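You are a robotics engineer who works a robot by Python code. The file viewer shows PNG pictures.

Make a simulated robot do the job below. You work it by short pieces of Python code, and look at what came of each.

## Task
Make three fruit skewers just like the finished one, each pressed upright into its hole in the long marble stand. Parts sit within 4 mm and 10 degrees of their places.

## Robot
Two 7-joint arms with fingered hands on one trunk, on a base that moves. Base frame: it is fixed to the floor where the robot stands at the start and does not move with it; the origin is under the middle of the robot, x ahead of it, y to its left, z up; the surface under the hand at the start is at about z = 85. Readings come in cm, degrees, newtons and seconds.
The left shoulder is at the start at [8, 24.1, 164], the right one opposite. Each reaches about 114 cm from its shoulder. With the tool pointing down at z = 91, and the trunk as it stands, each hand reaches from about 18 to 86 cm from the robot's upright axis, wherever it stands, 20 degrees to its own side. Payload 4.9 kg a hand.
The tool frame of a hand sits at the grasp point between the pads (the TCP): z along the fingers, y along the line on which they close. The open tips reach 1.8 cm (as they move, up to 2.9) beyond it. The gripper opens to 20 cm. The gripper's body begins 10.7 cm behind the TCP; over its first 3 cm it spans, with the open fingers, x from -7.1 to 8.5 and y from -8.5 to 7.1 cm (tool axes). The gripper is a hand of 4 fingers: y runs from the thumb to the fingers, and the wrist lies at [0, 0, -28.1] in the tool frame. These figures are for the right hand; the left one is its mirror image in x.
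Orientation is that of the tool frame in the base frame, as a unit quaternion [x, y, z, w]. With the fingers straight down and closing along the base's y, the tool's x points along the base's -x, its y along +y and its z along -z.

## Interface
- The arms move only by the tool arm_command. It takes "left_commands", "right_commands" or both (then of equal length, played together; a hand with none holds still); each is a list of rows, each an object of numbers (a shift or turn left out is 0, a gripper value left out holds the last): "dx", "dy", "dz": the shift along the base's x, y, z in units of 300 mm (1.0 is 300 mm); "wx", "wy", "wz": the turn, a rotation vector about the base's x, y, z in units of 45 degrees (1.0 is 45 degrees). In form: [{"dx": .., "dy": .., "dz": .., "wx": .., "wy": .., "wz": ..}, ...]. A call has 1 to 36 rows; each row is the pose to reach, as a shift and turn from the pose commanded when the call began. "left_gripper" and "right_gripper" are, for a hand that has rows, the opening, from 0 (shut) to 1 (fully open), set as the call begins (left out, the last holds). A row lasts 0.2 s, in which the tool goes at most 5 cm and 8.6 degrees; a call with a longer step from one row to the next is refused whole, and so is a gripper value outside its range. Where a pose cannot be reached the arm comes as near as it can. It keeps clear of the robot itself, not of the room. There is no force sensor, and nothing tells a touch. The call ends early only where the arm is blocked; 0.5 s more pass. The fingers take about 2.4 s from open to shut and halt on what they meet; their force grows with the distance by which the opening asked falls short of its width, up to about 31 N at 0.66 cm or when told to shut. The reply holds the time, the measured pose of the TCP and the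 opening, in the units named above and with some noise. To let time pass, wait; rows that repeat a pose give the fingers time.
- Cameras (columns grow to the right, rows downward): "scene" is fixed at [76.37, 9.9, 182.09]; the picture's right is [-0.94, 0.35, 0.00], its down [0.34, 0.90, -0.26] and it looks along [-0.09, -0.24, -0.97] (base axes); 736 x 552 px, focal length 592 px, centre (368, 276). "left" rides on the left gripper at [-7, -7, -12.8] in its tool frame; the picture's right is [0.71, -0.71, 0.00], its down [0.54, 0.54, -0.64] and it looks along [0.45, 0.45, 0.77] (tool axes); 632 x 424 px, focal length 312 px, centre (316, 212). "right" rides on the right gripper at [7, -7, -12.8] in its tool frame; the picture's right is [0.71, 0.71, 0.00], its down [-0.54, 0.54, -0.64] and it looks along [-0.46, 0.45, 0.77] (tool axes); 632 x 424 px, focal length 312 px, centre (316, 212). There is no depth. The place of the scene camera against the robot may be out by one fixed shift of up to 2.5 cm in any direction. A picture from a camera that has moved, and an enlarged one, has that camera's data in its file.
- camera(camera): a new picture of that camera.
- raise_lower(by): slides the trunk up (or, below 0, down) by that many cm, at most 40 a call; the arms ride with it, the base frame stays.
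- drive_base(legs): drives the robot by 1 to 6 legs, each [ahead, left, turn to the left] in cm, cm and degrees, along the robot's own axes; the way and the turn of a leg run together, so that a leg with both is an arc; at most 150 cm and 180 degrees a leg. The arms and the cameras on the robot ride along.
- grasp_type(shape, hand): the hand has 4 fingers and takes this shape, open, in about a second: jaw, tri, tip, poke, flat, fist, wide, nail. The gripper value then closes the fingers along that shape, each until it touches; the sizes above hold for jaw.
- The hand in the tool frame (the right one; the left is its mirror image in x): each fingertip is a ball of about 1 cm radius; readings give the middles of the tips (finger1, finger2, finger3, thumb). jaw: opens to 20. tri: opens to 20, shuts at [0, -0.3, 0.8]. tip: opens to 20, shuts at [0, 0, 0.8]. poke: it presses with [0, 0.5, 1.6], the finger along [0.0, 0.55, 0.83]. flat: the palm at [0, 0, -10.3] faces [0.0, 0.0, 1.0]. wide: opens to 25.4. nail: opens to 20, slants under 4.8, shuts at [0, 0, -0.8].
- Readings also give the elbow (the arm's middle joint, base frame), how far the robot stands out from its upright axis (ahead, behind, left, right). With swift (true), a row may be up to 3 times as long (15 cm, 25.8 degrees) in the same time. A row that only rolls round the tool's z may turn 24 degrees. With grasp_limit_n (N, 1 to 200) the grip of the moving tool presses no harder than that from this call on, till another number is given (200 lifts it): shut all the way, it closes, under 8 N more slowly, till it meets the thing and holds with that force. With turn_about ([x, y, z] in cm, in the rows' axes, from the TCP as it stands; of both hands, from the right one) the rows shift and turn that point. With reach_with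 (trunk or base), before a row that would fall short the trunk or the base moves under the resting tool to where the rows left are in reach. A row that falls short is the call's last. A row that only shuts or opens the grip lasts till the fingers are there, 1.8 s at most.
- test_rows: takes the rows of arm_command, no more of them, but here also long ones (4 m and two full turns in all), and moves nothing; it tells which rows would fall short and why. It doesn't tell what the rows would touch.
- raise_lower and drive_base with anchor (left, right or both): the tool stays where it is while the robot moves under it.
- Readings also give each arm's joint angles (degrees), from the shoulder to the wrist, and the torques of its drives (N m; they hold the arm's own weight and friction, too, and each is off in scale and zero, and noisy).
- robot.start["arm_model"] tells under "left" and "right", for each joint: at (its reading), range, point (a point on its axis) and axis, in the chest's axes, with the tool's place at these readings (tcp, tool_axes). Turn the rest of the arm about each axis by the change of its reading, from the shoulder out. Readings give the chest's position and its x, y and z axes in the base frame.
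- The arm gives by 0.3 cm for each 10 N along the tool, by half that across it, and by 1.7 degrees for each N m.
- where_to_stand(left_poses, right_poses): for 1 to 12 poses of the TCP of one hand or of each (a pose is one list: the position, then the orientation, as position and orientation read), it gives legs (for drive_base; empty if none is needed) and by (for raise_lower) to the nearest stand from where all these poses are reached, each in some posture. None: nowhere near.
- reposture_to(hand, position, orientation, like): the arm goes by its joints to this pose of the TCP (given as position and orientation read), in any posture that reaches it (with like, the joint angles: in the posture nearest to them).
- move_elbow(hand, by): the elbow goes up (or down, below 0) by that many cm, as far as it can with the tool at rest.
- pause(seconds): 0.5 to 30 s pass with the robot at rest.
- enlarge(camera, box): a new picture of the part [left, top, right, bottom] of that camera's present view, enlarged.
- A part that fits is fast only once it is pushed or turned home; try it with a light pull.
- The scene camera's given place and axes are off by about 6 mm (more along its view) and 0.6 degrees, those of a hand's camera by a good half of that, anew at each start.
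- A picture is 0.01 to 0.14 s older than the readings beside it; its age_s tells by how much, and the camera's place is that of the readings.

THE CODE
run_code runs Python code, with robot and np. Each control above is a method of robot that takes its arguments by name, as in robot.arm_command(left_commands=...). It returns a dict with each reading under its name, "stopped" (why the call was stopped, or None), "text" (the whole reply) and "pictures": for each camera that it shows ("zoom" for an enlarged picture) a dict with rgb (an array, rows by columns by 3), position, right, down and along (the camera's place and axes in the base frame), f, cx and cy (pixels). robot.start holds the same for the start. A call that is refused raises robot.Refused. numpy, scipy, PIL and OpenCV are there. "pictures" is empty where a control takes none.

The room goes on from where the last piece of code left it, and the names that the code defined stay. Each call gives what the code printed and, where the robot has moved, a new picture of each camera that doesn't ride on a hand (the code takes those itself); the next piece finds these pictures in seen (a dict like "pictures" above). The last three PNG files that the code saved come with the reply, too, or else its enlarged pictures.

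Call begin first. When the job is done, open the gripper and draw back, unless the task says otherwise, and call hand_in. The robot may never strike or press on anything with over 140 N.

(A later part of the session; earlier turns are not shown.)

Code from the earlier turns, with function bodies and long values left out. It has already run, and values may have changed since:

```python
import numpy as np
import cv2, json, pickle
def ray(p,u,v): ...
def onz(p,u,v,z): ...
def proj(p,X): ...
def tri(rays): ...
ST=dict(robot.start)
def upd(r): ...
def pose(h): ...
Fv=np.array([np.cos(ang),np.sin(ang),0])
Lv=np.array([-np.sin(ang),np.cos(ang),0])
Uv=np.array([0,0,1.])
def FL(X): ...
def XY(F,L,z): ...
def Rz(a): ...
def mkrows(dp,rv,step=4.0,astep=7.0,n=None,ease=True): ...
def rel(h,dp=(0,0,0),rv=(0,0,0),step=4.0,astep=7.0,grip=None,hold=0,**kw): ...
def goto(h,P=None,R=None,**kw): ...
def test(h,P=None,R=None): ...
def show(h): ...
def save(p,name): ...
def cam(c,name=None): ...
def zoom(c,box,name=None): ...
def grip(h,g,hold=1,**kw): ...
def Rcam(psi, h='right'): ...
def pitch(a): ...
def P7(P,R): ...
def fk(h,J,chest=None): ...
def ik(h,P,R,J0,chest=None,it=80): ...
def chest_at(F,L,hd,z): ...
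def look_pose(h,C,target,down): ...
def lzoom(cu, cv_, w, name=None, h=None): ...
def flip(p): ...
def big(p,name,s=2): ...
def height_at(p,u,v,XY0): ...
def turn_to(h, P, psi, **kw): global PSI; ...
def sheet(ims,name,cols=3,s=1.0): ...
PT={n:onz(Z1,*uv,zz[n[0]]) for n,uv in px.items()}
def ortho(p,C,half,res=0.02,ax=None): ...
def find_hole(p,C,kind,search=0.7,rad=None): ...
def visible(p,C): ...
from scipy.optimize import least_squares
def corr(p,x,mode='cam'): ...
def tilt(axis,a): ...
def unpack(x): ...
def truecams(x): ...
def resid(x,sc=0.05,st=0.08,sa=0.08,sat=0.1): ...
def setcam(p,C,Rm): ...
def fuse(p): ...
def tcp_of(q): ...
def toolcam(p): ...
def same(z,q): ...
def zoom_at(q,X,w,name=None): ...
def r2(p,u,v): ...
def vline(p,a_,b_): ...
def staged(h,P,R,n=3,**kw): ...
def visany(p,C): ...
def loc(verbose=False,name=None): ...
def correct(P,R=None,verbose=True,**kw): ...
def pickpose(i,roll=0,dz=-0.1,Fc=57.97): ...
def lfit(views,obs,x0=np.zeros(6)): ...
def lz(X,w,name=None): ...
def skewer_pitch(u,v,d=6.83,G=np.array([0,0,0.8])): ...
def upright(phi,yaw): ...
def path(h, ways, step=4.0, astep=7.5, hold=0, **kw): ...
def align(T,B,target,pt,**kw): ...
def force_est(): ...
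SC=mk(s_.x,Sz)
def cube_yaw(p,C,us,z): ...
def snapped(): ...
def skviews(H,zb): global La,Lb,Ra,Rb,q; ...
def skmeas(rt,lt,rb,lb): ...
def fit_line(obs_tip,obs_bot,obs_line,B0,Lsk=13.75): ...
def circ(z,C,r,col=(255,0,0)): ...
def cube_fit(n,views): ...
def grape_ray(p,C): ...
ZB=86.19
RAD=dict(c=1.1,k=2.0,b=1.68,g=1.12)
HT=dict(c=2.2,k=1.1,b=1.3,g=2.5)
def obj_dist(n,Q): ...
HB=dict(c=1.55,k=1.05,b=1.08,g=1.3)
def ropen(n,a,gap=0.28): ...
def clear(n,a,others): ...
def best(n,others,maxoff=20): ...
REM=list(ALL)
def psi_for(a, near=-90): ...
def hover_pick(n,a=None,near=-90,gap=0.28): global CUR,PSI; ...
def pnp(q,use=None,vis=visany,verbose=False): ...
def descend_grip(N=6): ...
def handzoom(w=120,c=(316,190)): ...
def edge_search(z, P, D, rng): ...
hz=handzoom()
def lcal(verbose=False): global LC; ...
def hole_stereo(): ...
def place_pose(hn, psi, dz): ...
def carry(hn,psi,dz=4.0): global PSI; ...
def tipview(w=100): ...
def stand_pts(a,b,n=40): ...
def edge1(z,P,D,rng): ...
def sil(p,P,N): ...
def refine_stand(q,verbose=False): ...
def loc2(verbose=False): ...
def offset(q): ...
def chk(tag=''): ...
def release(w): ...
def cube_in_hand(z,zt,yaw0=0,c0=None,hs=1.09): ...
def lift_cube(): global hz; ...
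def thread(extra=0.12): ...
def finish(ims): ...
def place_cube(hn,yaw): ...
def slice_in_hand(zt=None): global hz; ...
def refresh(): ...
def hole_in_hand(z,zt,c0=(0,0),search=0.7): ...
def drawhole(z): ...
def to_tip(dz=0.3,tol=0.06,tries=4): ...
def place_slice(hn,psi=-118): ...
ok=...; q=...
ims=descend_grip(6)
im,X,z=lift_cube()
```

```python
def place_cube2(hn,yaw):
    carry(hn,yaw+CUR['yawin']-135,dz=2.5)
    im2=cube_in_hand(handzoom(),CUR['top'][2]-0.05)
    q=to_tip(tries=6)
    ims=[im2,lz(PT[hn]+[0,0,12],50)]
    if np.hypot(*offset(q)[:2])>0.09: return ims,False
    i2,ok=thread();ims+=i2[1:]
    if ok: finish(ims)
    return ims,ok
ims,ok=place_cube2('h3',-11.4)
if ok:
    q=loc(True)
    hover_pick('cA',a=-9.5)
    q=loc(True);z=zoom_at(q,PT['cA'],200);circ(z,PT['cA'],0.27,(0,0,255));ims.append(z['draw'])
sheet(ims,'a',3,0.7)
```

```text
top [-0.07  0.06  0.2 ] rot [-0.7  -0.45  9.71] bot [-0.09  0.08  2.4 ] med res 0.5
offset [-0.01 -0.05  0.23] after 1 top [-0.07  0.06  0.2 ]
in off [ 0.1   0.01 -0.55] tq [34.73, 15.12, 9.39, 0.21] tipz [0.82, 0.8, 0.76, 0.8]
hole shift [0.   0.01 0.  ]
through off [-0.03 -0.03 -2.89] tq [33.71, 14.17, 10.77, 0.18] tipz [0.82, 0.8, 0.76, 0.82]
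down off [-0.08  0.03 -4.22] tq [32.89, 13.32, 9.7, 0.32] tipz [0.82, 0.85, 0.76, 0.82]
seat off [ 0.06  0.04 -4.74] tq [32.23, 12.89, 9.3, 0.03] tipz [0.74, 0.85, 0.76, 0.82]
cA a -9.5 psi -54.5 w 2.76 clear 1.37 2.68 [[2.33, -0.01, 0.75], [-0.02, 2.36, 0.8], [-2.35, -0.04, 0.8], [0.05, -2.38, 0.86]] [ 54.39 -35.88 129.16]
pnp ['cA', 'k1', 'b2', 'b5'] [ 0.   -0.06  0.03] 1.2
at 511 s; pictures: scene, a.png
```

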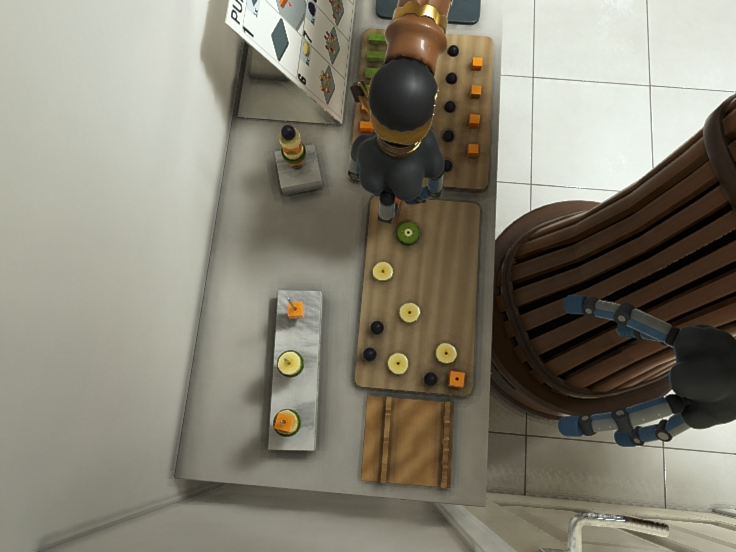

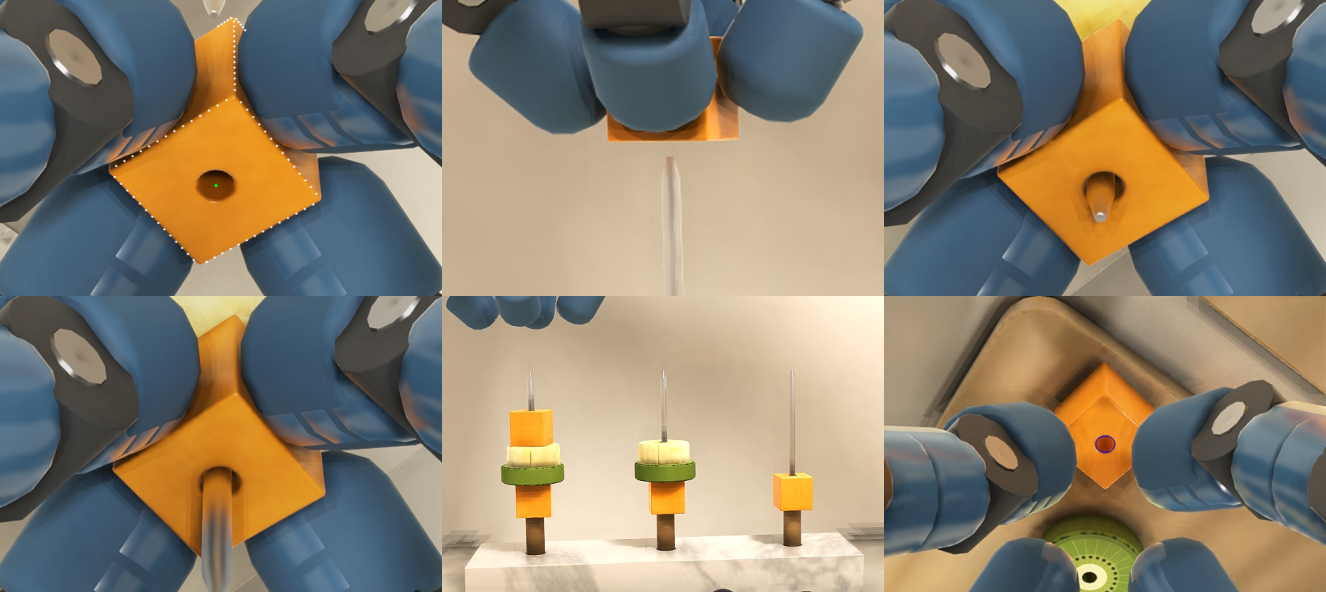

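```python
i0=descend_grip(6)
im,X,z=lift_cube()
ims,ok=place_cube2('h2',-11.4)
if ok:
    hover_pick('k1',a=45)
    ims+=descend_grip(5)[1:]
sheet(ims,'a',3,0.7)
```

```text
pnp ['cA', 'k1', 'b2'] [ 0.01 -0.1   0.02] 0.8
at [ 0.06 -0.04  0.02] [[2.33, -0.01, 0.75], [-0.02, 2.36, 0.8], [-2.35, -0.04, 0.8], [0.05, -2.38, 0.86]]
shut 1.82 [[1.89, 0.02, 0.81], [-0.07, 1.85, 0.82], [-1.8, 0.01, 0.77], [0.0, -1.84, 0.81]]
pnp ['k1', 'b2'] [ 0.01 -0.06 -0.01] 0.8
1.82 [[1.89, 0.02, 0.81], [-0.07, 1.85, 0.82], [-1.8, 0.01, 0.77], [0.0, -1.84, 0.81]]
top [-0.03  0.15  0.12] rot [0.36 0.16 0.37] bot [-0.02  0.13  2.32] med res 0.41
left fit 7 [-0.   -0.02  0.   -0.   -0.01 -0.  ]
pnp ['b2', 'b5', 'b6'] [ 0.07 -0.01 -0.  ] 0.2
stereo top [-0.02  0.13  0.1 ] 0.004 0.32 0.056 0.252
top [-0.02  0.11  0.1 ] rot [-0.29 -0.    1.4 ] bot [-0.02  0.12  2.3 ] med res 0.35
offset [0.   0.   0.46] after 3 top [-0.02  0.11  0.1 ]
in off [-0.    0.02 -0.65] tq [29.64, 19.41, 9.18, -0.06] tipz [0.81, 0.82, 0.77, 0.81]
hole shift [-0.01 -0.    0.  ]
through off [-0.   -0.05 -2.95] tq [29.58, 18.33, 8.48, 0.0] tipz [0.81, 0.82, 0.77, 0.81]
down off [-0.03  0.06 -4.23] tq [29.91, 17.59, 10.43, 0.29] tipz [0.81, 0.82, 0.77, 0.81]
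seat off [-0.05 -0.01 -4.71] tq [30.21, 16.68, 8.54, 0.14] tipz [0.81, 0.82, 0.77, 0.81]
k1 a 45 psi -90 w 4.4 clear 1.5 4.38 [[3.19, -0.01, 0.75], [0.08, 3.12, 0.8], [-3.19, -0.01, 0.88], [0.04, -3.23, 0.78]] [ 57.96 -31.27 130.02]
pnp ['k1', 'b4'] [0.   0.01 0.02] 0.1
at [ 0.02 -0.04  0.09] [[3.19, -0.01, 0.75], [0.08, 3.12, 0.8], [-3.19, -0.01, 0.88], [0.04, -3.23, 0.78]]
shut 3.61 [[2.69, -0.07, 0.87], [0.08, 2.72, 0.8], [-2.68, 0.01, 0.85], [-0.03, -2.65, 0.81]]
pnp ['b4'] [0.01 0.01 0.02] 0.1
at 543 s; pictures: scene, a.png
```

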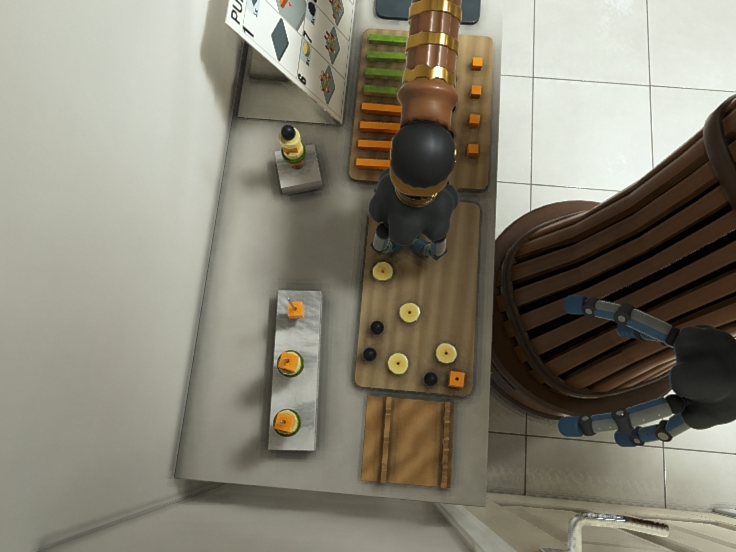

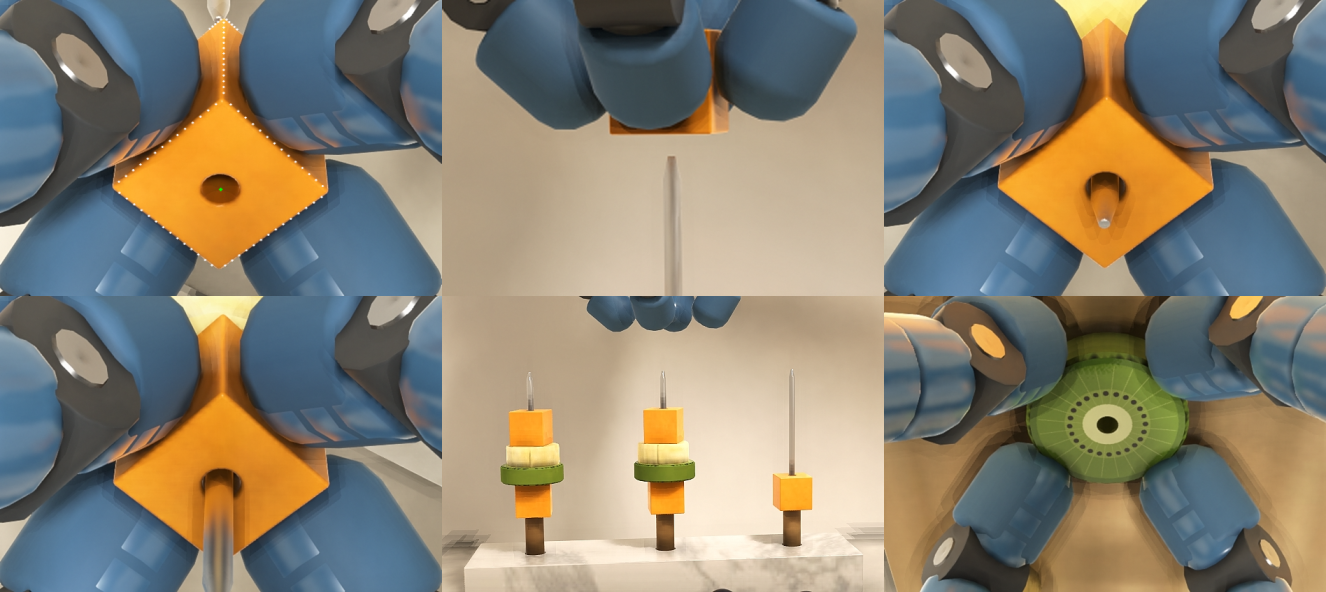

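```python
ims,ok=place_slice('h1',-102)
if not ok and len(ims)==2:
    q=to_tip(tries=6)
    if np.hypot(*offset(q)[:2])<0.09:
        i2,ok=thread(0.08);ims+=i2[1:]
        if ok: finish(ims)
if ok:
    hover_pick('b4');ims+=descend_grip(5)[1:]
sheet(ims,'a',3,0.7)
```

```text
3.56 [[2.69, -0.07, 0.87], [0.08, 2.72, 0.8], [-2.68, 0.01, 0.85], [-0.03, -2.65, 0.81]]
[88.17 88.16 88.11]
top [0.01 0.09 0.83] 38.08 0.002 0.262
left fit 6 [-0.01  0.02  0.01 -0.   -0.    0.  ]
pnp ['b4', 'b6'] [ 0.03 -0.03  0.02] 1.0
stereo top [0.04 0.08 0.83] 0.028 0.36 0.027 0.234
offset [-0.05  0.04  0.32] after 4 top [0.01 0.08 0.83]
in off [ 0.05  0.05 -0.55] tq [27.98, 20.6, 7.81, 0.0] tipz [0.76, 0.8, 0.85, 0.81]
hole shift [-0.  0.  0.]
through off [-0.06  0.03 -1.91] tq [28.12, 19.91, 8.28, 0.17] tipz [0.76, 0.8, 0.85, 0.81]
down off [-0.08  0.01 -5.12] tq [28.44, 19.84, 8.2, 0.09] tipz [0.76, 0.8, 0.85, 0.72]
down off [-0.03 -0.06 -6.54] tq [26.97, 18.04, 7.06, -0.07] tipz [0.76, 0.8, 0.85, 0.83]
seat off [ 0.06  0.02 -7.14] tq [26.2, 18.6, 6.03, 0.07] tipz [0.68, 0.66, 0.73, 0.83]
b4 a -22.5 psi -67.5 w 3.8 clear 1.5 3.71 [[2.84, 0.0, 0.69], [-0.03, 2.88, 0.79], [-2.76, -0.04, 0.74], [0.0, -2.9, 0.87]] [ 61.83 -17.77 130.22]
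pnp ['cF', 'b2', 'b4'] [-0.01 -0.09  0.  ] 0.7
at [ 0.09 -0.02  0.11] [[2.84, 0.0, 0.69], [-0.03, 2.88, 0.79], [-2.76, -0.04, 0.74], [0.0, -2.9, 0.87]]
shut 2.94 [[2.39, 0.0, 0.82], [-0.05, 2.5, 0.82], [-2.3, -0.1, 0.85], [0.04, -2.35, 0.76]]
pnp ['cF', 'b2'] [-0.01 -0.09  0.01] 0.7
at 570 s; pictures: scene, a.png
```

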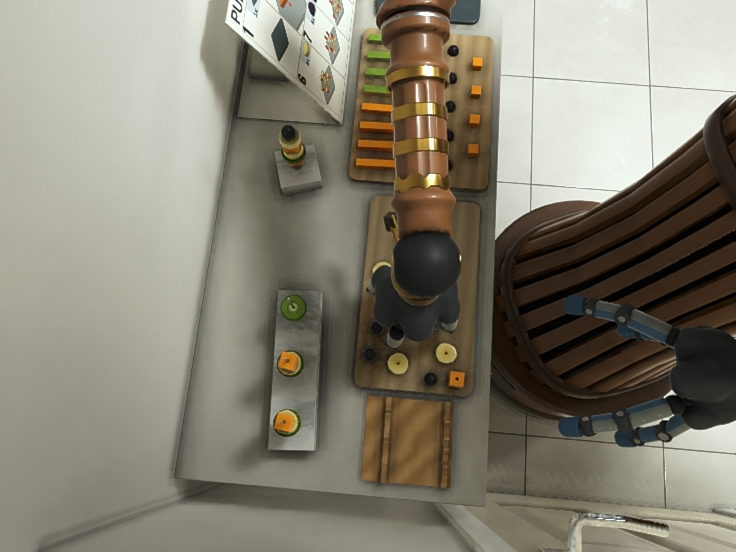

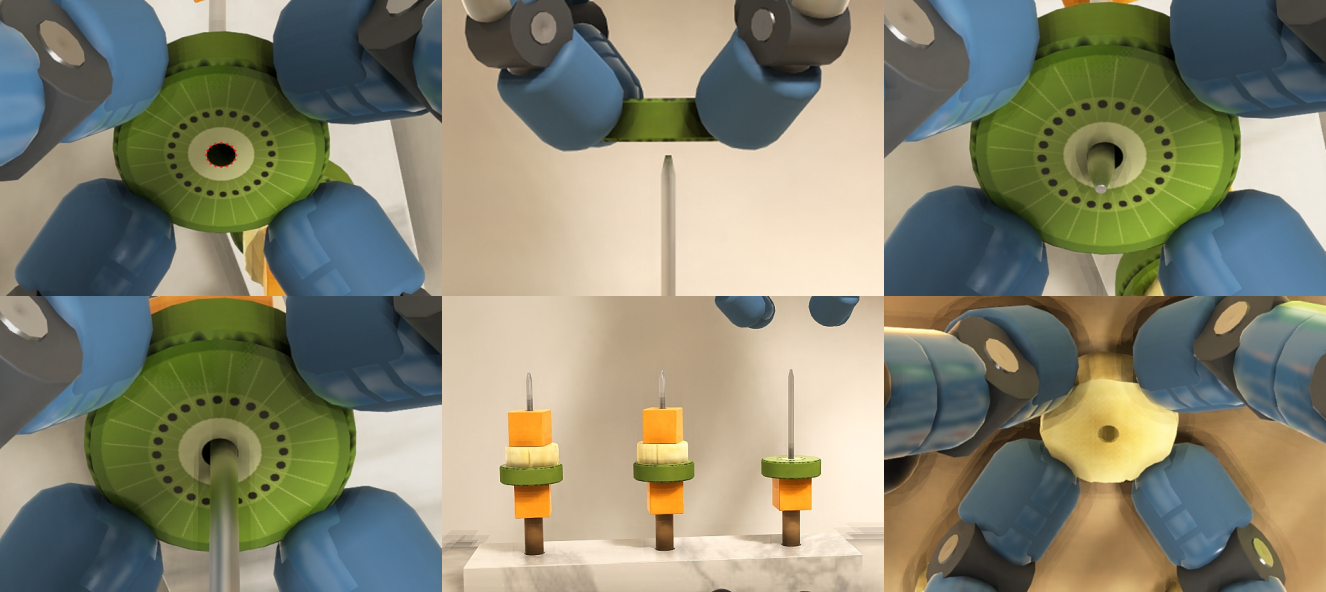

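```python
def place_slice2(hn,psi):
    ims,ok=place_slice(hn,psi)
    if not ok and len(ims)==2 and 'hn' in CUR:
        q=to_tip(tries=6)
        if np.hypot(*offset(q)[:2])<0.09:
            i2,ok=thread(0.08);ims+=i2[1:]
            if ok: finish(ims)
    return ims,ok
ims,ok=place_slice2('h1',-105)
p,R=pose('left');print([FL(p+R.apply(t)) for t in ST['left_fingertips']])
print([(a,round(clear('cF',a,REM),2)) for a in np.arange(-40,-20,2.)])
sheet(ims,'a',3,0.7)
```

```text
2.94 [[2.39, 0.0, 0.82], [-0.05, 2.5, 0.82], [-2.3, -0.1, 0.85], [0.04, -2.35, 0.76]]
[88.2  88.22 88.11]
top [0.02 0.2  0.65] 8.81 0.004 0.256
left fit 4 [-0.02  0.07  0.01  0.   -0.01 -0.02]
pnp ['cF', 'b2'] [0.03 0.05 0.  ] 0.5
stereo top [-0.23  0.25  0.62] 0.236 0.34 0.033 0.257
stereo not used
offset [0.06 0.07 0.25] after 4 top [0.02 0.2  0.65]
in off [ 0.13  0.04 -0.45] tq [28.21, 20.82, 8.61, -0.05] tipz [0.82, 0.68, 0.8, 0.79]
hole shift [ 0.02 -0.03  0.  ]
through off [ 0.    0.03 -2.15] tq [27.93, 19.89, 7.6, -0.11] tipz [0.82, 0.82, 0.8, 0.75]
down off [-0.03 -0.05 -5.27] tq [27.15, 18.56, 8.49, 0.04] tipz [0.82, 0.82, 0.8, 0.75]
seat off [-0.04 -0.   -6.03] tq [26.33, 17.87, 8.11, 0.53] tipz [0.82, 0.8, 0.8, 0.7]
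[array([27.06, 23.79, 93.62]), array([ 38.25,  23.21, 104.44]), array([ 38.96,  38.81, 104.55]), array([27.72, 39.3 , 93.7 ])]
[(np.float64(-40.0), np.float64(-0.41)), (np.float64(-38.0), np.float64(-0.3)), (np.float64(-36.0), np.float64(-0.18)), (np.float64(-34.0), np.float64(-0.08)), (np.float64(-32.0), np.float64(0.03)), (np.float64(-30.0), np.float64(0.13)), (np.float64(-28.0), np.float64(0.15)), (np.float64(-26.0), np.float64(0.07)), (np.float64(-24.0), np.float64(-0.03)), (np.float64(-22.0), np.float64(-0.13))]
at 589 s; pictures: scene, a.png
```

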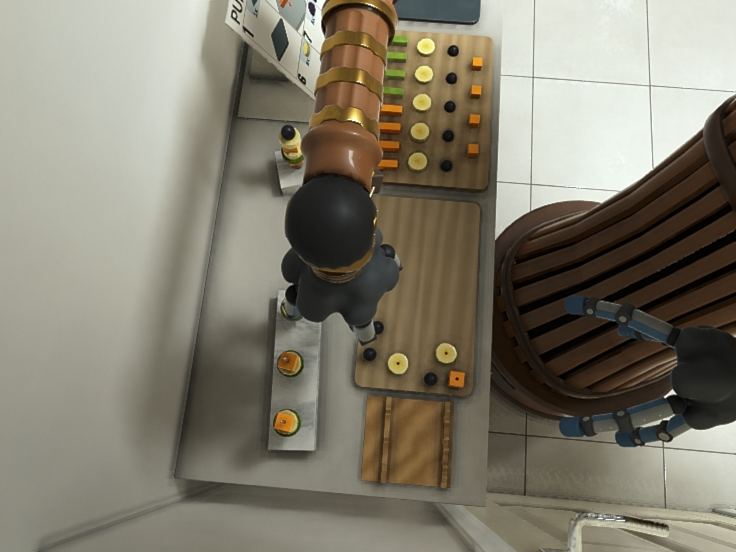

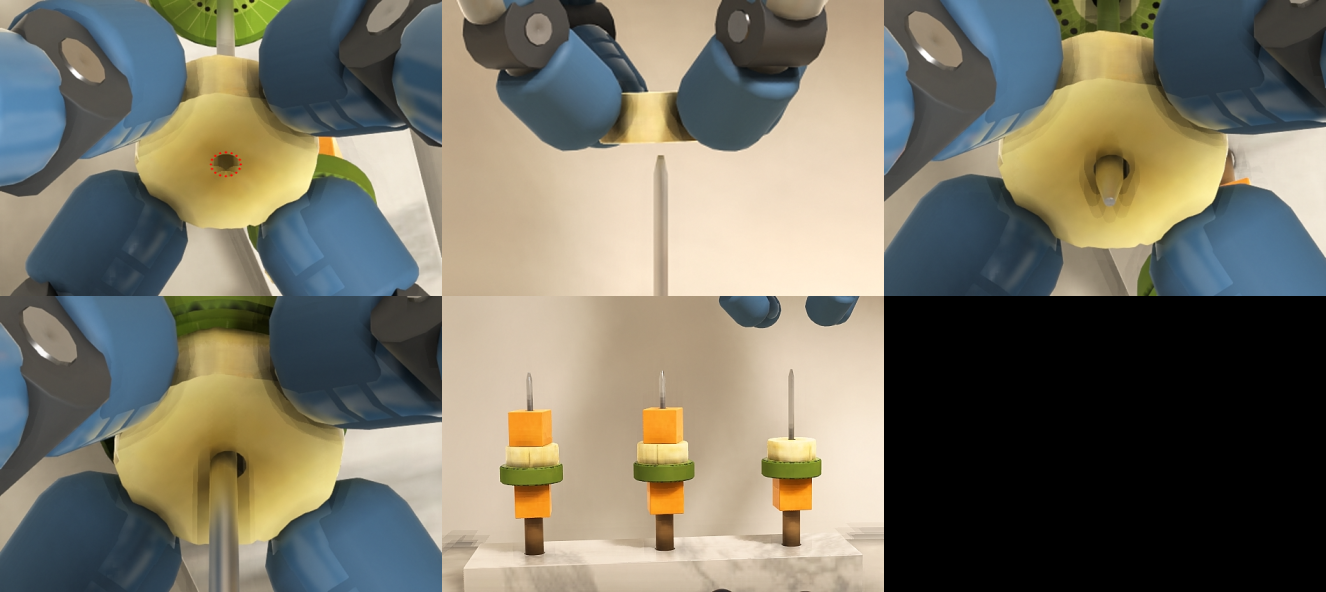

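```python
goto('right',XY(66,12,108),Rcam(-90));PSI=-90
def szoom(X,w):
    b=dict(SC);b.update(f=592.1,cx=368,cy=276);u,v=proj(b,X);h=w*0.75
    return same(zoom('scene',[u-w/2,v-h/2,u+w/2,v+h/2]),SC)
def sphere_fit(z,C,r=1.13):
    C=C.copy();d=C-z['position'];d/=np.linalg.norm(d);e1=np.cross(d,Uv+0.01*Fv);e1/=np.linalg.norm(e1);e2=np.cross(d,e1)
    th=np.linspace(0,2*np.pi,60,endpoint=False);x=np.array([0,0,r,r])
    mk=lambda x:C+(x[0]+x[2]*np.cos(th))[:,None]*e1+(x[1]+x[3]*np.sin(th))[:,None]*e2
    D=-np.sin(th)[:,None]*e1+np.cos(th)[:,None]*e2;k=z['f']/np.linalg.norm(C-z['position'])
    for rng in(0.3,0.15,0.08):
        f,nn,st=edge_search(z,mk(x),D,rng*k);w=np.clip(st/3,0,1)
        s=least_squares(lambda x:((proj(z,mk(x))-f)*nn).sum(1)*w,x,loss='cauchy');x=s.x
    im=z['rgb'].copy()
    for u in proj(z,mk(x)): cv2.circle(im,tuple(np.round((u-0.5)*16).astype(int)),20,(255,0,0),-1,cv2.LINE_AA,4)
    return C+x[0]*e1+x[1]*e2,x[2:],im
ims=[]
for n in ['g1','g2','g3']:
    z=szoom(PT[n],70);Cn,rr,im=sphere_fit(z,PT[n]);Cn=onz(z,*proj(z,Cn),87.35);print(n,FL(PT[n]),FL(Cn),rr);PT[n]=Cn;ims.append(im)
for n in ['b5','b6','b2','cF']:
    z=szoom(PT[n],70);Pn=find_hole(z,PT[n],n[0],search=0.4,rad=0.25)[0];print(n,FL(Pn-PT[n]))
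print([(a,round(clear('cF',a,REM),2)) for a in np.arange(-34,-24,1.)])
sheet(ims,'a',3,0.7)
```

```text
g1 [64.32 25.47 87.28] [64.29 25.51 87.35] [1.13 1.14]
g2 [65.15 29.9  87.33] [65.12 29.94 87.35] [1.13 1.14]
g3 [54.95 33.15 87.3 ] [55.15 33.02 87.35] [1.12 1.14]
b5 [0.04 0.02 0.  ]
b6 [0.03 0.06 0.  ]
b2 [-0.01  0.05  0.  ]
cF [0.02 0.01 0.  ]
[(np.float64(-34.0), np.float64(-0.08)), (np.float64(-33.0), np.float64(-0.02)), (np.float64(-32.0), np.float64(0.03)), (np.float64(-31.0), np.float64(0.08)), (np.float64(-30.0), np.float64(0.13)), (np.float64(-29.0), np.float64(0.18)), (np.float64(-28.0), np.float64(0.17)), (np.float64(-27.0), np.float64(0.12)), (np.float64(-26.0), np.float64(0.07)), (np.float64(-25.0), np.float64(0.02))]
at 590 s; pictures: scene, a.png
```

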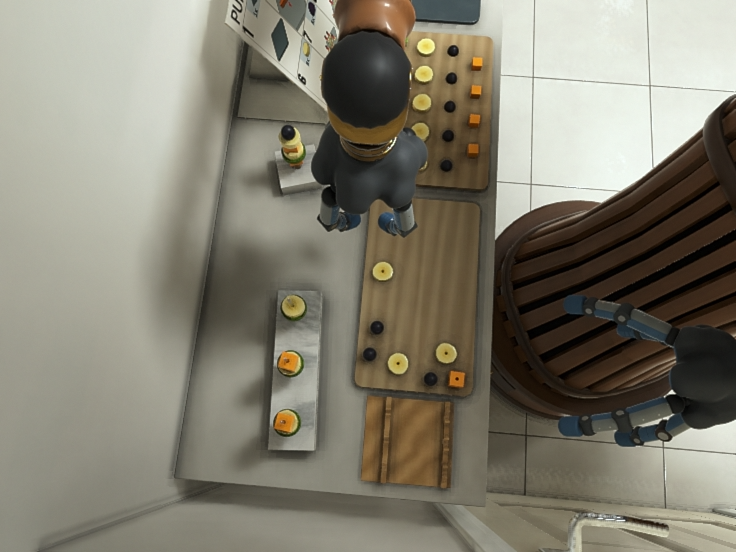

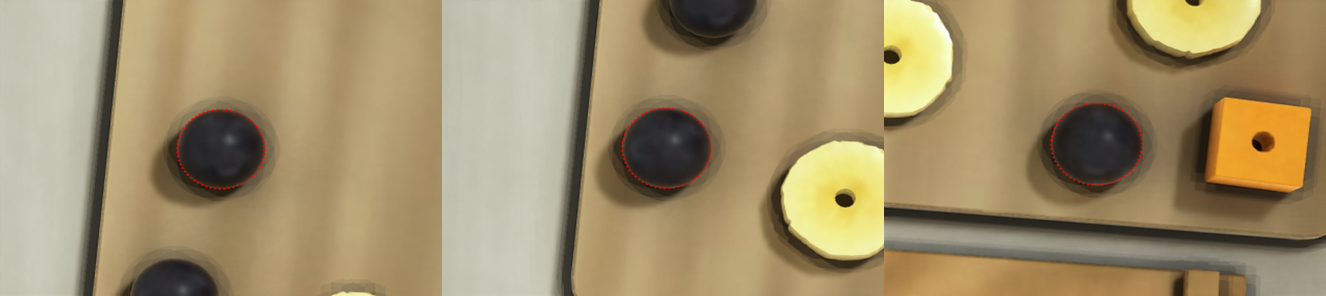

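```python
for n in ['g1','g2','g3']: PT[n]=PT[n]-0.02*Fv-0.035*Lv
hover_pick('cF',a=-30,gap=0.22)
correct(CUR['P']+[0,0,2.0],CUR['R'],step=1.2,verbose=False)
ims=descend_grip(6)
im,X,z=lift_cube();ims.append(im);ims.append(lz(PT['cF'],110))
sheet(ims,'a',2,0.8)
```

```text
cF a -30 psi -75 w 3.18 clear 0.13 3.16 [[2.6, -0.05, 0.8], [0.01, 2.41, 0.81], [-2.5, -0.02, 0.76], [0.04, -2.48, 0.79]] [ 59.32  -7.13 128.36]
pnp ['cF', 'b5', 'b6'] [-0.06  0.    0.02] 1.2
at [ 0.14  0.08 -0.05] [[2.6, -0.05, 0.8], [0.01, 2.41, 0.81], [-2.5, -0.02, 0.76], [0.04, -2.48, 0.79]]
shut 2.07 [[1.91, 0.01, 0.69], [-0.08, 1.91, 0.83], [-1.83, 0.06, 0.77], [0.0, -1.74, 0.75]]
pnp ['b5', 'b6'] [-0.05 -0.    0.03] 0.3
2.07 [[1.91, 0.01, 0.69], [-0.08, 1.91, 0.83], [-1.83, 0.06, 0.77], [0.0, -1.74, 0.75]]
top [-0.05  0.15  0.05] rot [  0.1    1.31 -10.67] bot [0.   0.14 2.25] med res 0.46
left fit 3 [-0.    0.06 -0.02  0.02 -0.02 -0.03]
pnp ['b5', 'b6'] [ 0.01 -0.03 -0.01] 0.5
stereo top [-0.02  0.12 -0.01] 0.004 1.57 0.006 0.295
at 599 s; pictures: scene, a.png
```

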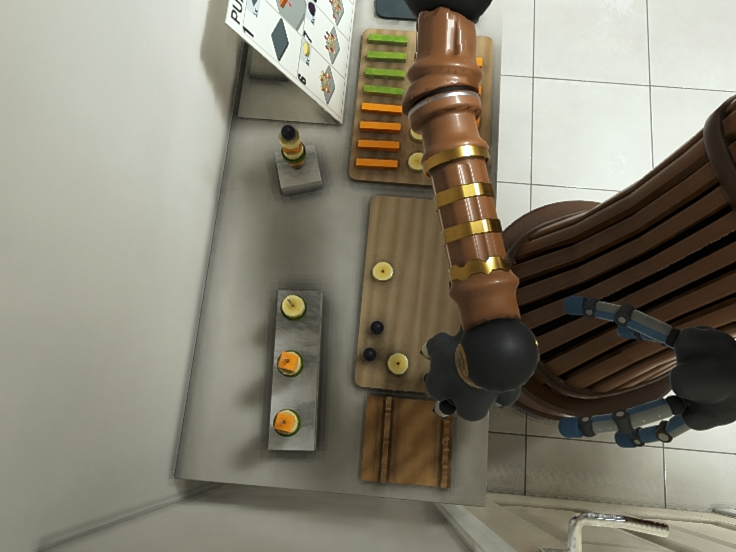

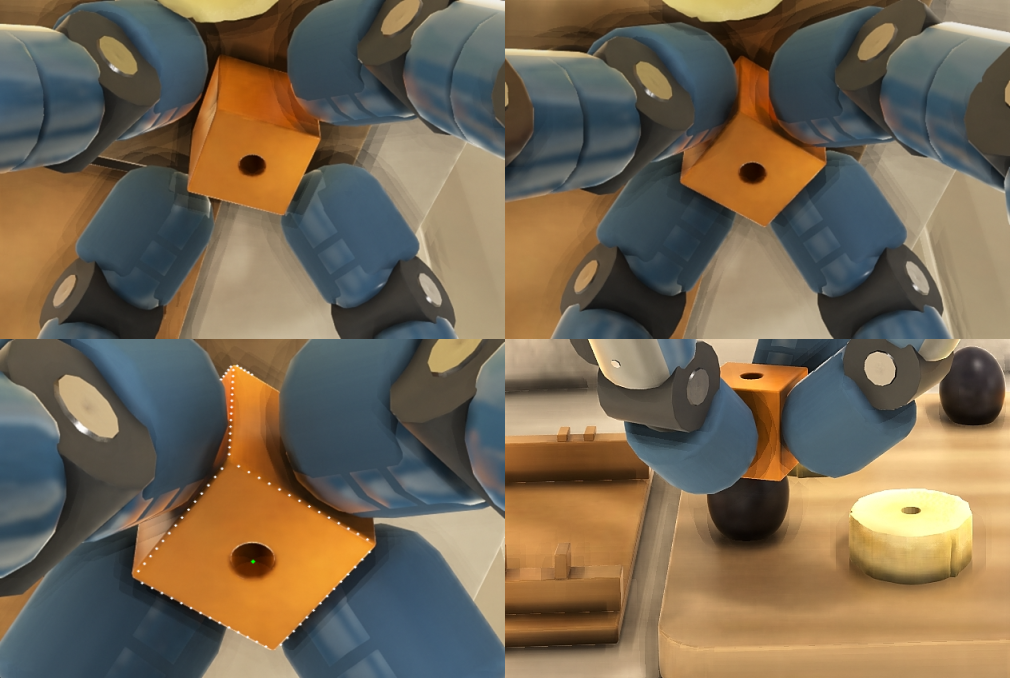

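```python
ims,ok=place_cube2('h1',78.6)
if ok:
    hover_pick('b5');ims+=descend_grip(5)[1:]
sheet(ims,'a',3,0.7)
```

```text
top [-0.04  0.16  0.08] rot [-0.01 -0.56 -9.52] bot [-0.06  0.16  2.28] med res 0.19
offset [-0.03  0.02  0.19] after 3 top [-0.04  0.16  0.08]
in off [ 0.1  -0.07 -0.39] tq [29.1, 21.01, 6.16, -0.13] tipz [0.72, 0.85, 0.78, 0.75]
hole shift [0.01 0.   0.  ]
through off [ 0.06 -0.06 -3.15] tq [28.58, 20.25, 6.28, -0.41] tipz [0.73, 0.76, 0.78, 0.75]
down off [ 0.06 -0.03 -4.26] tq [29.76, 20.11, 5.41, -0.41] tipz [0.73, 0.76, 0.78, 0.75]
seat off [-0.04  0.1  -4.73] tq [28.93, 20.33, 6.84, 0.06] tipz [0.73, 0.76, 0.78, 0.75]
b5 a 17.5 psi -117.5 w 3.8 clear 1.3 3.59 [[2.87, 0.08, 0.77], [-0.03, 2.82, 0.94], [-2.83, -0.02, 0.82], [-0.03, -2.74, 0.94]] [ 57.23 -12.41 124.79]
pnp ['b5', 'b6'] [0.   0.05 0.04] 0.4
at [-0.06  0.15  0.12] [[2.87, 0.08, 0.77], [0.0, 2.95, 0.75], [-2.83, -0.02, 0.82], [-0.03, -2.74, 0.94]]
shut 2.75 [[2.41, 0.03, 0.86], [-0.04, 2.4, 0.75], [-2.3, -0.06, 0.84], [0.08, -2.17, 0.82]]
pnp ['b6'] [0.01 0.06 0.03] 0.2
at 620 s; pictures: scene, a.png
```

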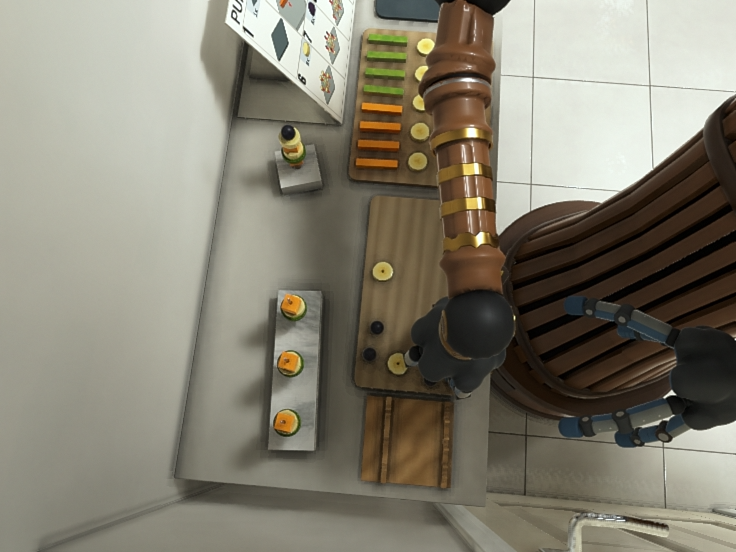

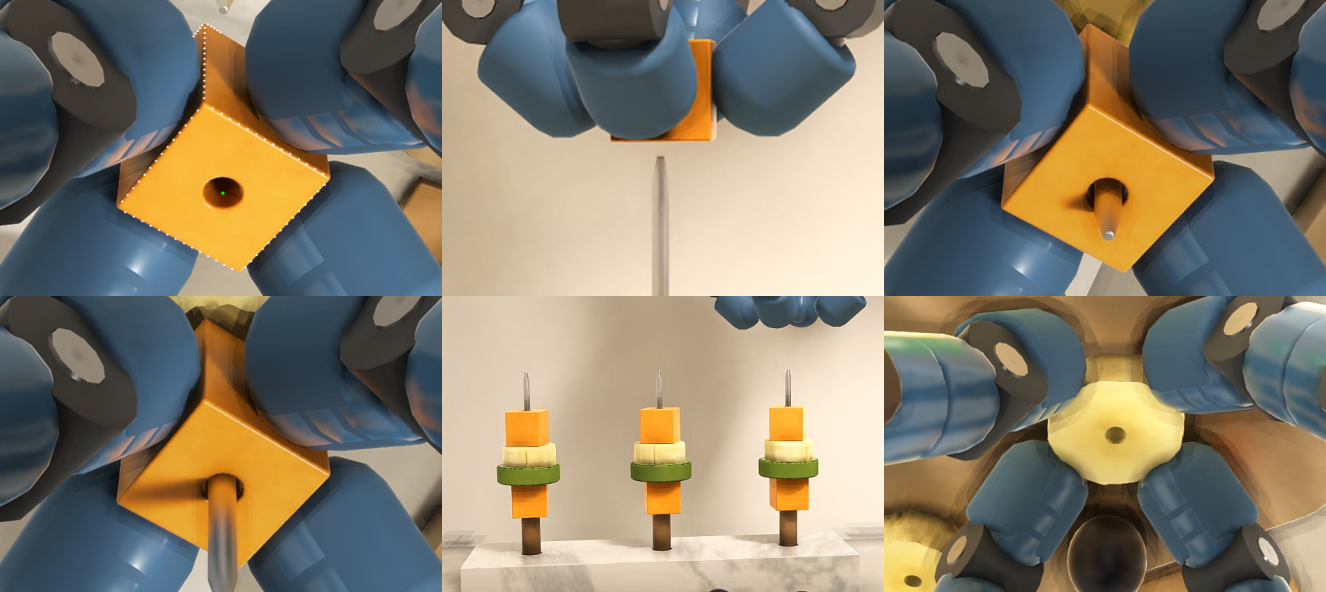

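```python
ims,ok=place_slice2('h3',-118)
if ok:
    hover_pick('b6');ims+=descend_grip(5)[1:]
sheet(ims,'a',3,0.7)
```

```text
2.75 [[2.41, 0.03, 0.86], [-0.04, 2.4, 0.75], [-2.3, -0.06, 0.84], [0.08, -2.17, 0.82]]
[88.18 88.23 88.11]
top [0.05 0.18 0.65] 7.56 0.004 0.255
left fit 2 [-0.01 -0.01  0.01  0.    0.01 -0.  ]
pnp ['b6'] [-0.    0.07  0.01] 0.2
stereo top [0.09 0.13 0.58] 0.005 0.71 0.014 0.255
offset [-0.    0.03  0.27] after 3 top [0.06 0.16 0.61]
in off [-0.04  0.08 -0.7 ] tq [33.75, 15.0, 8.41, 0.04] tipz [0.8, 0.82, 0.84, 0.77]
hole shift [ 0.02 -0.03  0.  ]
through off [-0.08 -0.1  -1.71] tq [33.35, 16.05, 7.13, 0.27] tipz [0.75, 0.81, 0.84, 0.77]
seat off [ 0.02  0.   -2.45] tq [31.93, 13.93, 7.29, -0.05] tipz [0.75, 0.81, 0.84, 0.77]
b6 a 22.5 psi -112.5 w 3.8 clear 0.7 3.88 [[2.9, 0.02, 0.87], [0.04, 2.92, 0.79], [-2.9, -0.03, 0.79], [-0.03, -2.87, 0.77]] [ 59.12  -9.9  127.09]
pnp ['b6'] [ 0.01 -0.    0.01] 0.0
at [-0.08 -0.01  0.11] [[2.9, 0.02, 0.87], [0.04, 2.92, 0.79], [-2.9, -0.03, 0.79], [-0.03, -2.87, 0.77]]
shut 3.04 [[2.44, 0.01, 0.82], [0.02, 2.47, 0.72], [-2.35, -0.07, 0.73], [0.01, -2.49, 0.72]]
at 642 s; pictures: scene, a.png
```

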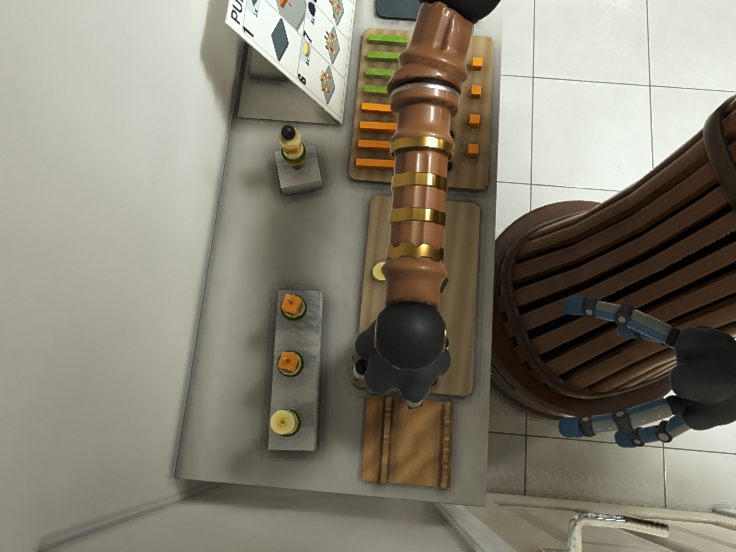

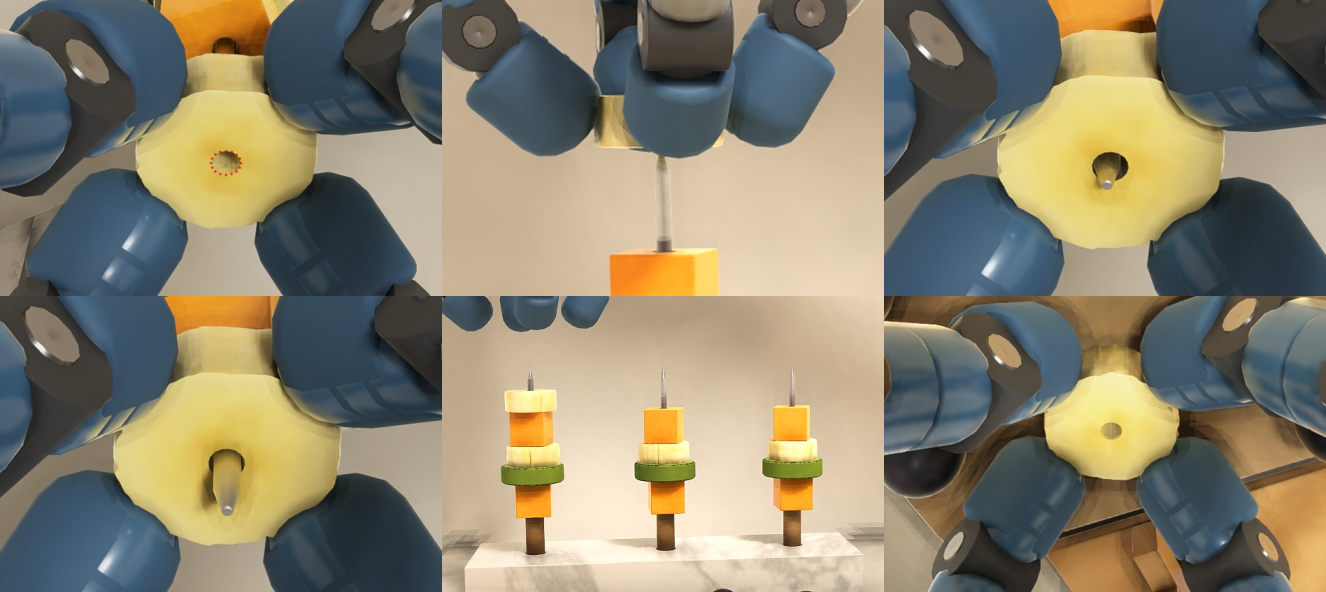

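```python
ims,ok=place_slice2('h2',-118);ims=ims[1:2]+ims[3:]
if ok:
    hover_pick('b2',a=45);i0=descend_grip(5)
    i2,ok=place_slice2('h1',-118);ims+=i2[1:2]+i2[3:]
sheet(ims,'a',3,0.7)
```

```text
3.04 [[2.44, 0.01, 0.82], [0.02, 2.47, 0.72], [-2.35, -0.07, 0.73], [0.01, -2.49, 0.72]]
[88.21 88.22 88.11]
top [-0.04  0.11  0.65] 10.8 0.003 0.262
left fit 2 [ 0.   -0.    0.01  0.    0.   -0.  ]
stereo top [ 0.29 -0.24  0.32] 0.182 0.33 0.04 0.265
stereo not used
offset [-0.07  0.09  0.31] after 4 top [-0.02  0.11  0.65]
offset [ 0.01 -0.01  0.19] after 4 top [-0.02  0.11  0.65]
in off [-0.01 -0.01 -0.6 ] tq [30.1, 20.17, 8.59, 0.04] tipz [0.82, 0.8, 0.73, 0.79]
hole shift [-0.01  0.01  0.  ]
through off [-0.01 -0.13 -1.83] tq [30.7, 18.73, 8.18, -0.09] tipz [0.82, 0.8, 0.73, 0.79]
seat off [-0.07 -0.04 -2.4 ] tq [30.14, 18.41, 9.06, -0.11] tipz [0.82, 0.8, 0.73, 0.79]
b2 a 45 psi -90 w 3.8 clear 1.5 3.87 [[2.84, -0.06, 0.84], [-0.03, 2.79, 0.82], [-2.91, 0.09, 0.88], [-0.04, -2.85, 0.77]] [ 59.59 -24.34 128.21]
pnp ['b2'] [ 0.04 -0.02 -0.  ] 0.1
at [ 0.06 -0.08  0.13] [[2.84, -0.06, 0.84], [-0.03, 2.79, 0.82], [-2.91, 0.09, 0.88], [-0.04, -2.85, 0.77]]
shut 3.01 [[2.47, 0.11, 0.77], [0.02, 2.21, 0.8], [-2.27, -0.07, 0.76], [-0.03, -2.38, 0.72]]
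2.95 [[2.47, 0.11, 0.77], [0.02, 2.21, 0.8], [-2.27, -0.07, 0.76], [-0.03, -2.38, 0.72]]
[88.21 88.24 88.11]
top [-0.03  0.03  0.66] 7.53 0.003 0.26
left fit 0 [0. 0. 0. 0. 0. 0.]
stereo top [-0.02  0.02  0.63] 0.012 0.44 0.045 0.242
offset [-0.04 -0.01  0.32] after 4 top [-0.02 -0.02  0.65]
in off [-0.05 -0.09 -0.51] tq [27.13, 18.09, 8.55, 0.09] tipz [0.84, 0.81, 0.75, 0.77]
hole shift [ 0.   -0.02  0.  ]
through off [-0.02 -0.08 -1.98] tq [27.25, 17.79, 9.25, -0.06] tipz [0.8, 0.73, 0.75, 0.77]
seat off [-0.08 -0.05 -2.44] tq [27.33, 18.15, 8.56, 0.04] tipz [0.8, 0.73, 0.75, 0.71]
at 683 s; pictures: scene, a.png
```

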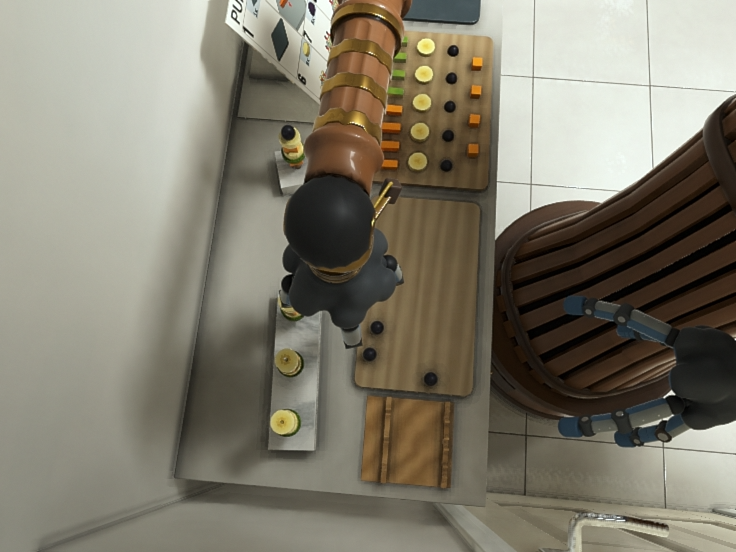

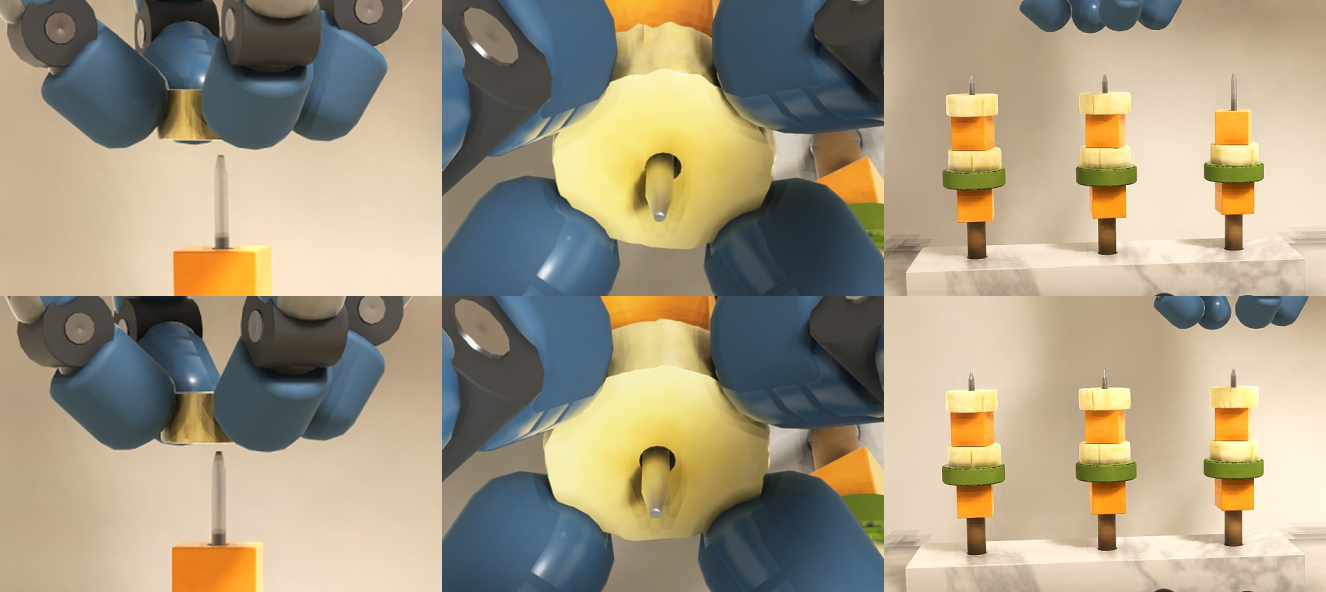

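```python
goto('right',XY(60,30,106),Rcam(-90));PSI=-90
Lt=lz(PT['h2']+[0,0,6.0],140,'a')
for hn in ['h3','h2','h1']: print(hn,(proj(Lt,np.array([PT[hn]+[0,0,z] for z in (0,2.5,4.7,5.8,7.15,9.35,10.67,11.82)]))*2).round(0).tolist())
```

```text
h3 [[241.0, 712.0], [237.0, 596.0], [234.0, 493.0], [232.0, 441.0], [230.0, 378.0], [227.0, 273.0], [225.0, 210.0], [223.0, 155.0]]
h2 [[641.0, 698.0], [639.0, 584.0], [637.0, 483.0], [637.0, 432.0], [635.0, 369.0], [634.0, 266.0], [633.0, 204.0], [632.0, 149.0]]
h1 [[1029.0, 685.0], [1029.0, 572.0], [1029.0, 472.0], [1029.0, 422.0], [1029.0, 360.0], [1028.0, 259.0], [1028.0, 198.0], [1028.0, 144.0]]
at 685 s; pictures: scene, a.png
```

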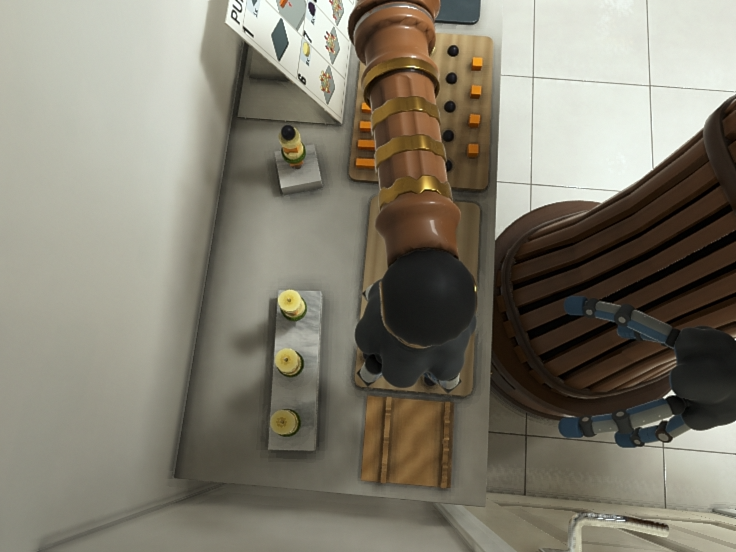

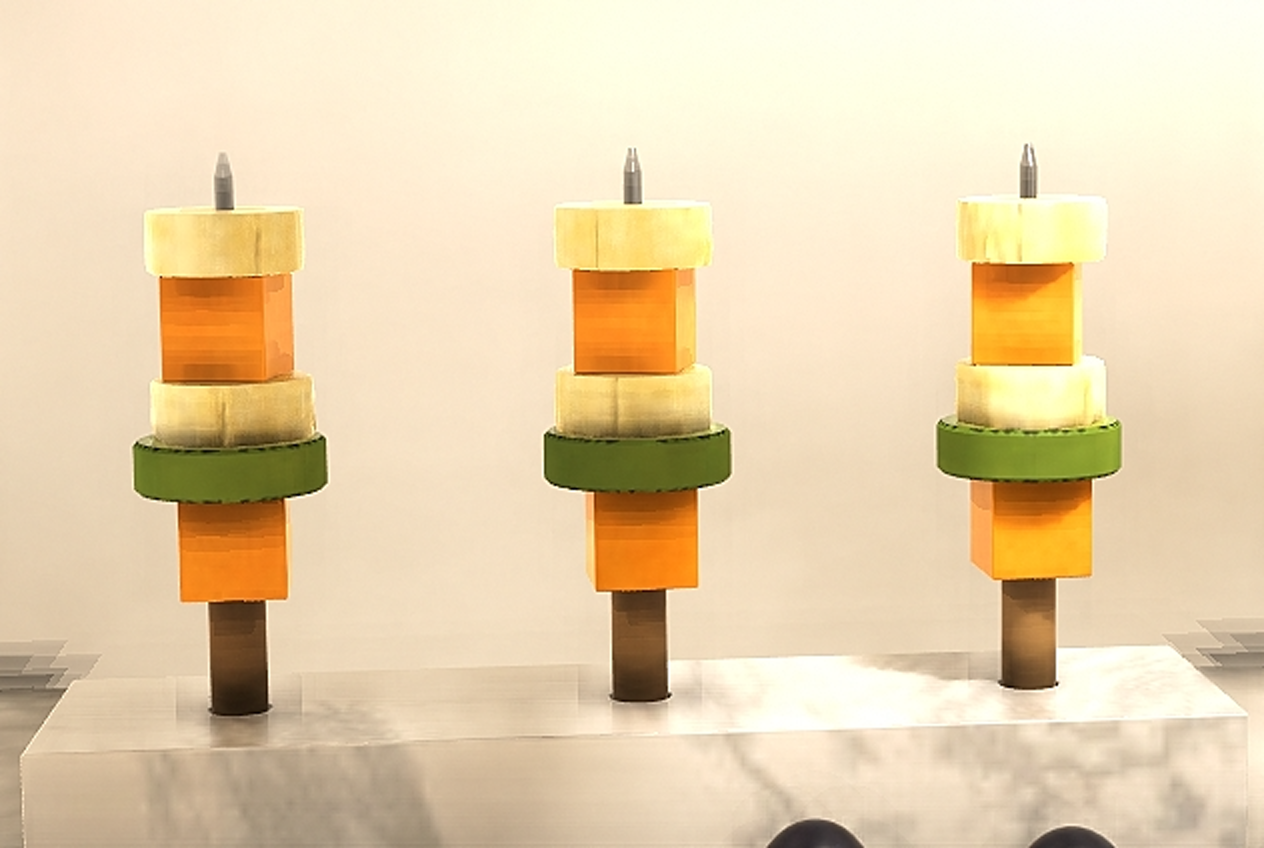

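```python
for hn,lo,up in [('h3',[181,288,291],[162,266,294]),('h2',[587,596,698],[575,677,695]),('h1',[972,993,1092],[973,1073,1082])]:
    print(hn,cube_yaw(Lt,PT[hn],lo,2.6)[1]-3.6,cube_yaw(Lt,PT[hn],up,7.3)[1]-3.6)
HB['g']=1.17;RAD['g']=1.13
hover_pick('g3',a=45,gap=0.35)
ims=descend_grip(5)
ims.append(lz(CUR['P'],80))
rel('right',[0,0,1.5],step=0.4,hold=1);print(ST['right_width'],ST['right_fingertips']);REM.remove('g3')
ims.append(lz(CUR['P']+[0,0,1],80))
sheet(ims,'a',2,0.9)
```

```text
h3 2.65 -10.85
h2 2.65 -13.35
h1 1.9 -15.85
g3 a 45 psi -90 w 2.96 clear 1.5 2.85 [[1.99, -0.06, 0.59], [0.08, 2.02, 0.72], [-2.07, 0.05, 0.67], [-0.02, -2.22, 0.63]] [ 59.    -7.76 127.74]
at [-0.04 -0.12  0.05] [[2.41, -0.02, 0.8], [0.02, 2.46, 0.79], [-2.39, -0.02, 0.86], [-0.02, -2.39, 0.76]]
shut 1.75 [[1.88, 0.02, 0.79], [-0.01, 1.9, 0.78], [-1.98, 0.0, 0.75], [0.0, -1.76, 0.78]]
1.75 [[1.88, 0.02, 0.79], [-0.01, 1.9, 0.78], [-1.98, 0.0, 0.75], [0.0, -1.76, 0.78]]
at 692 s; pictures: scene, a.png
```

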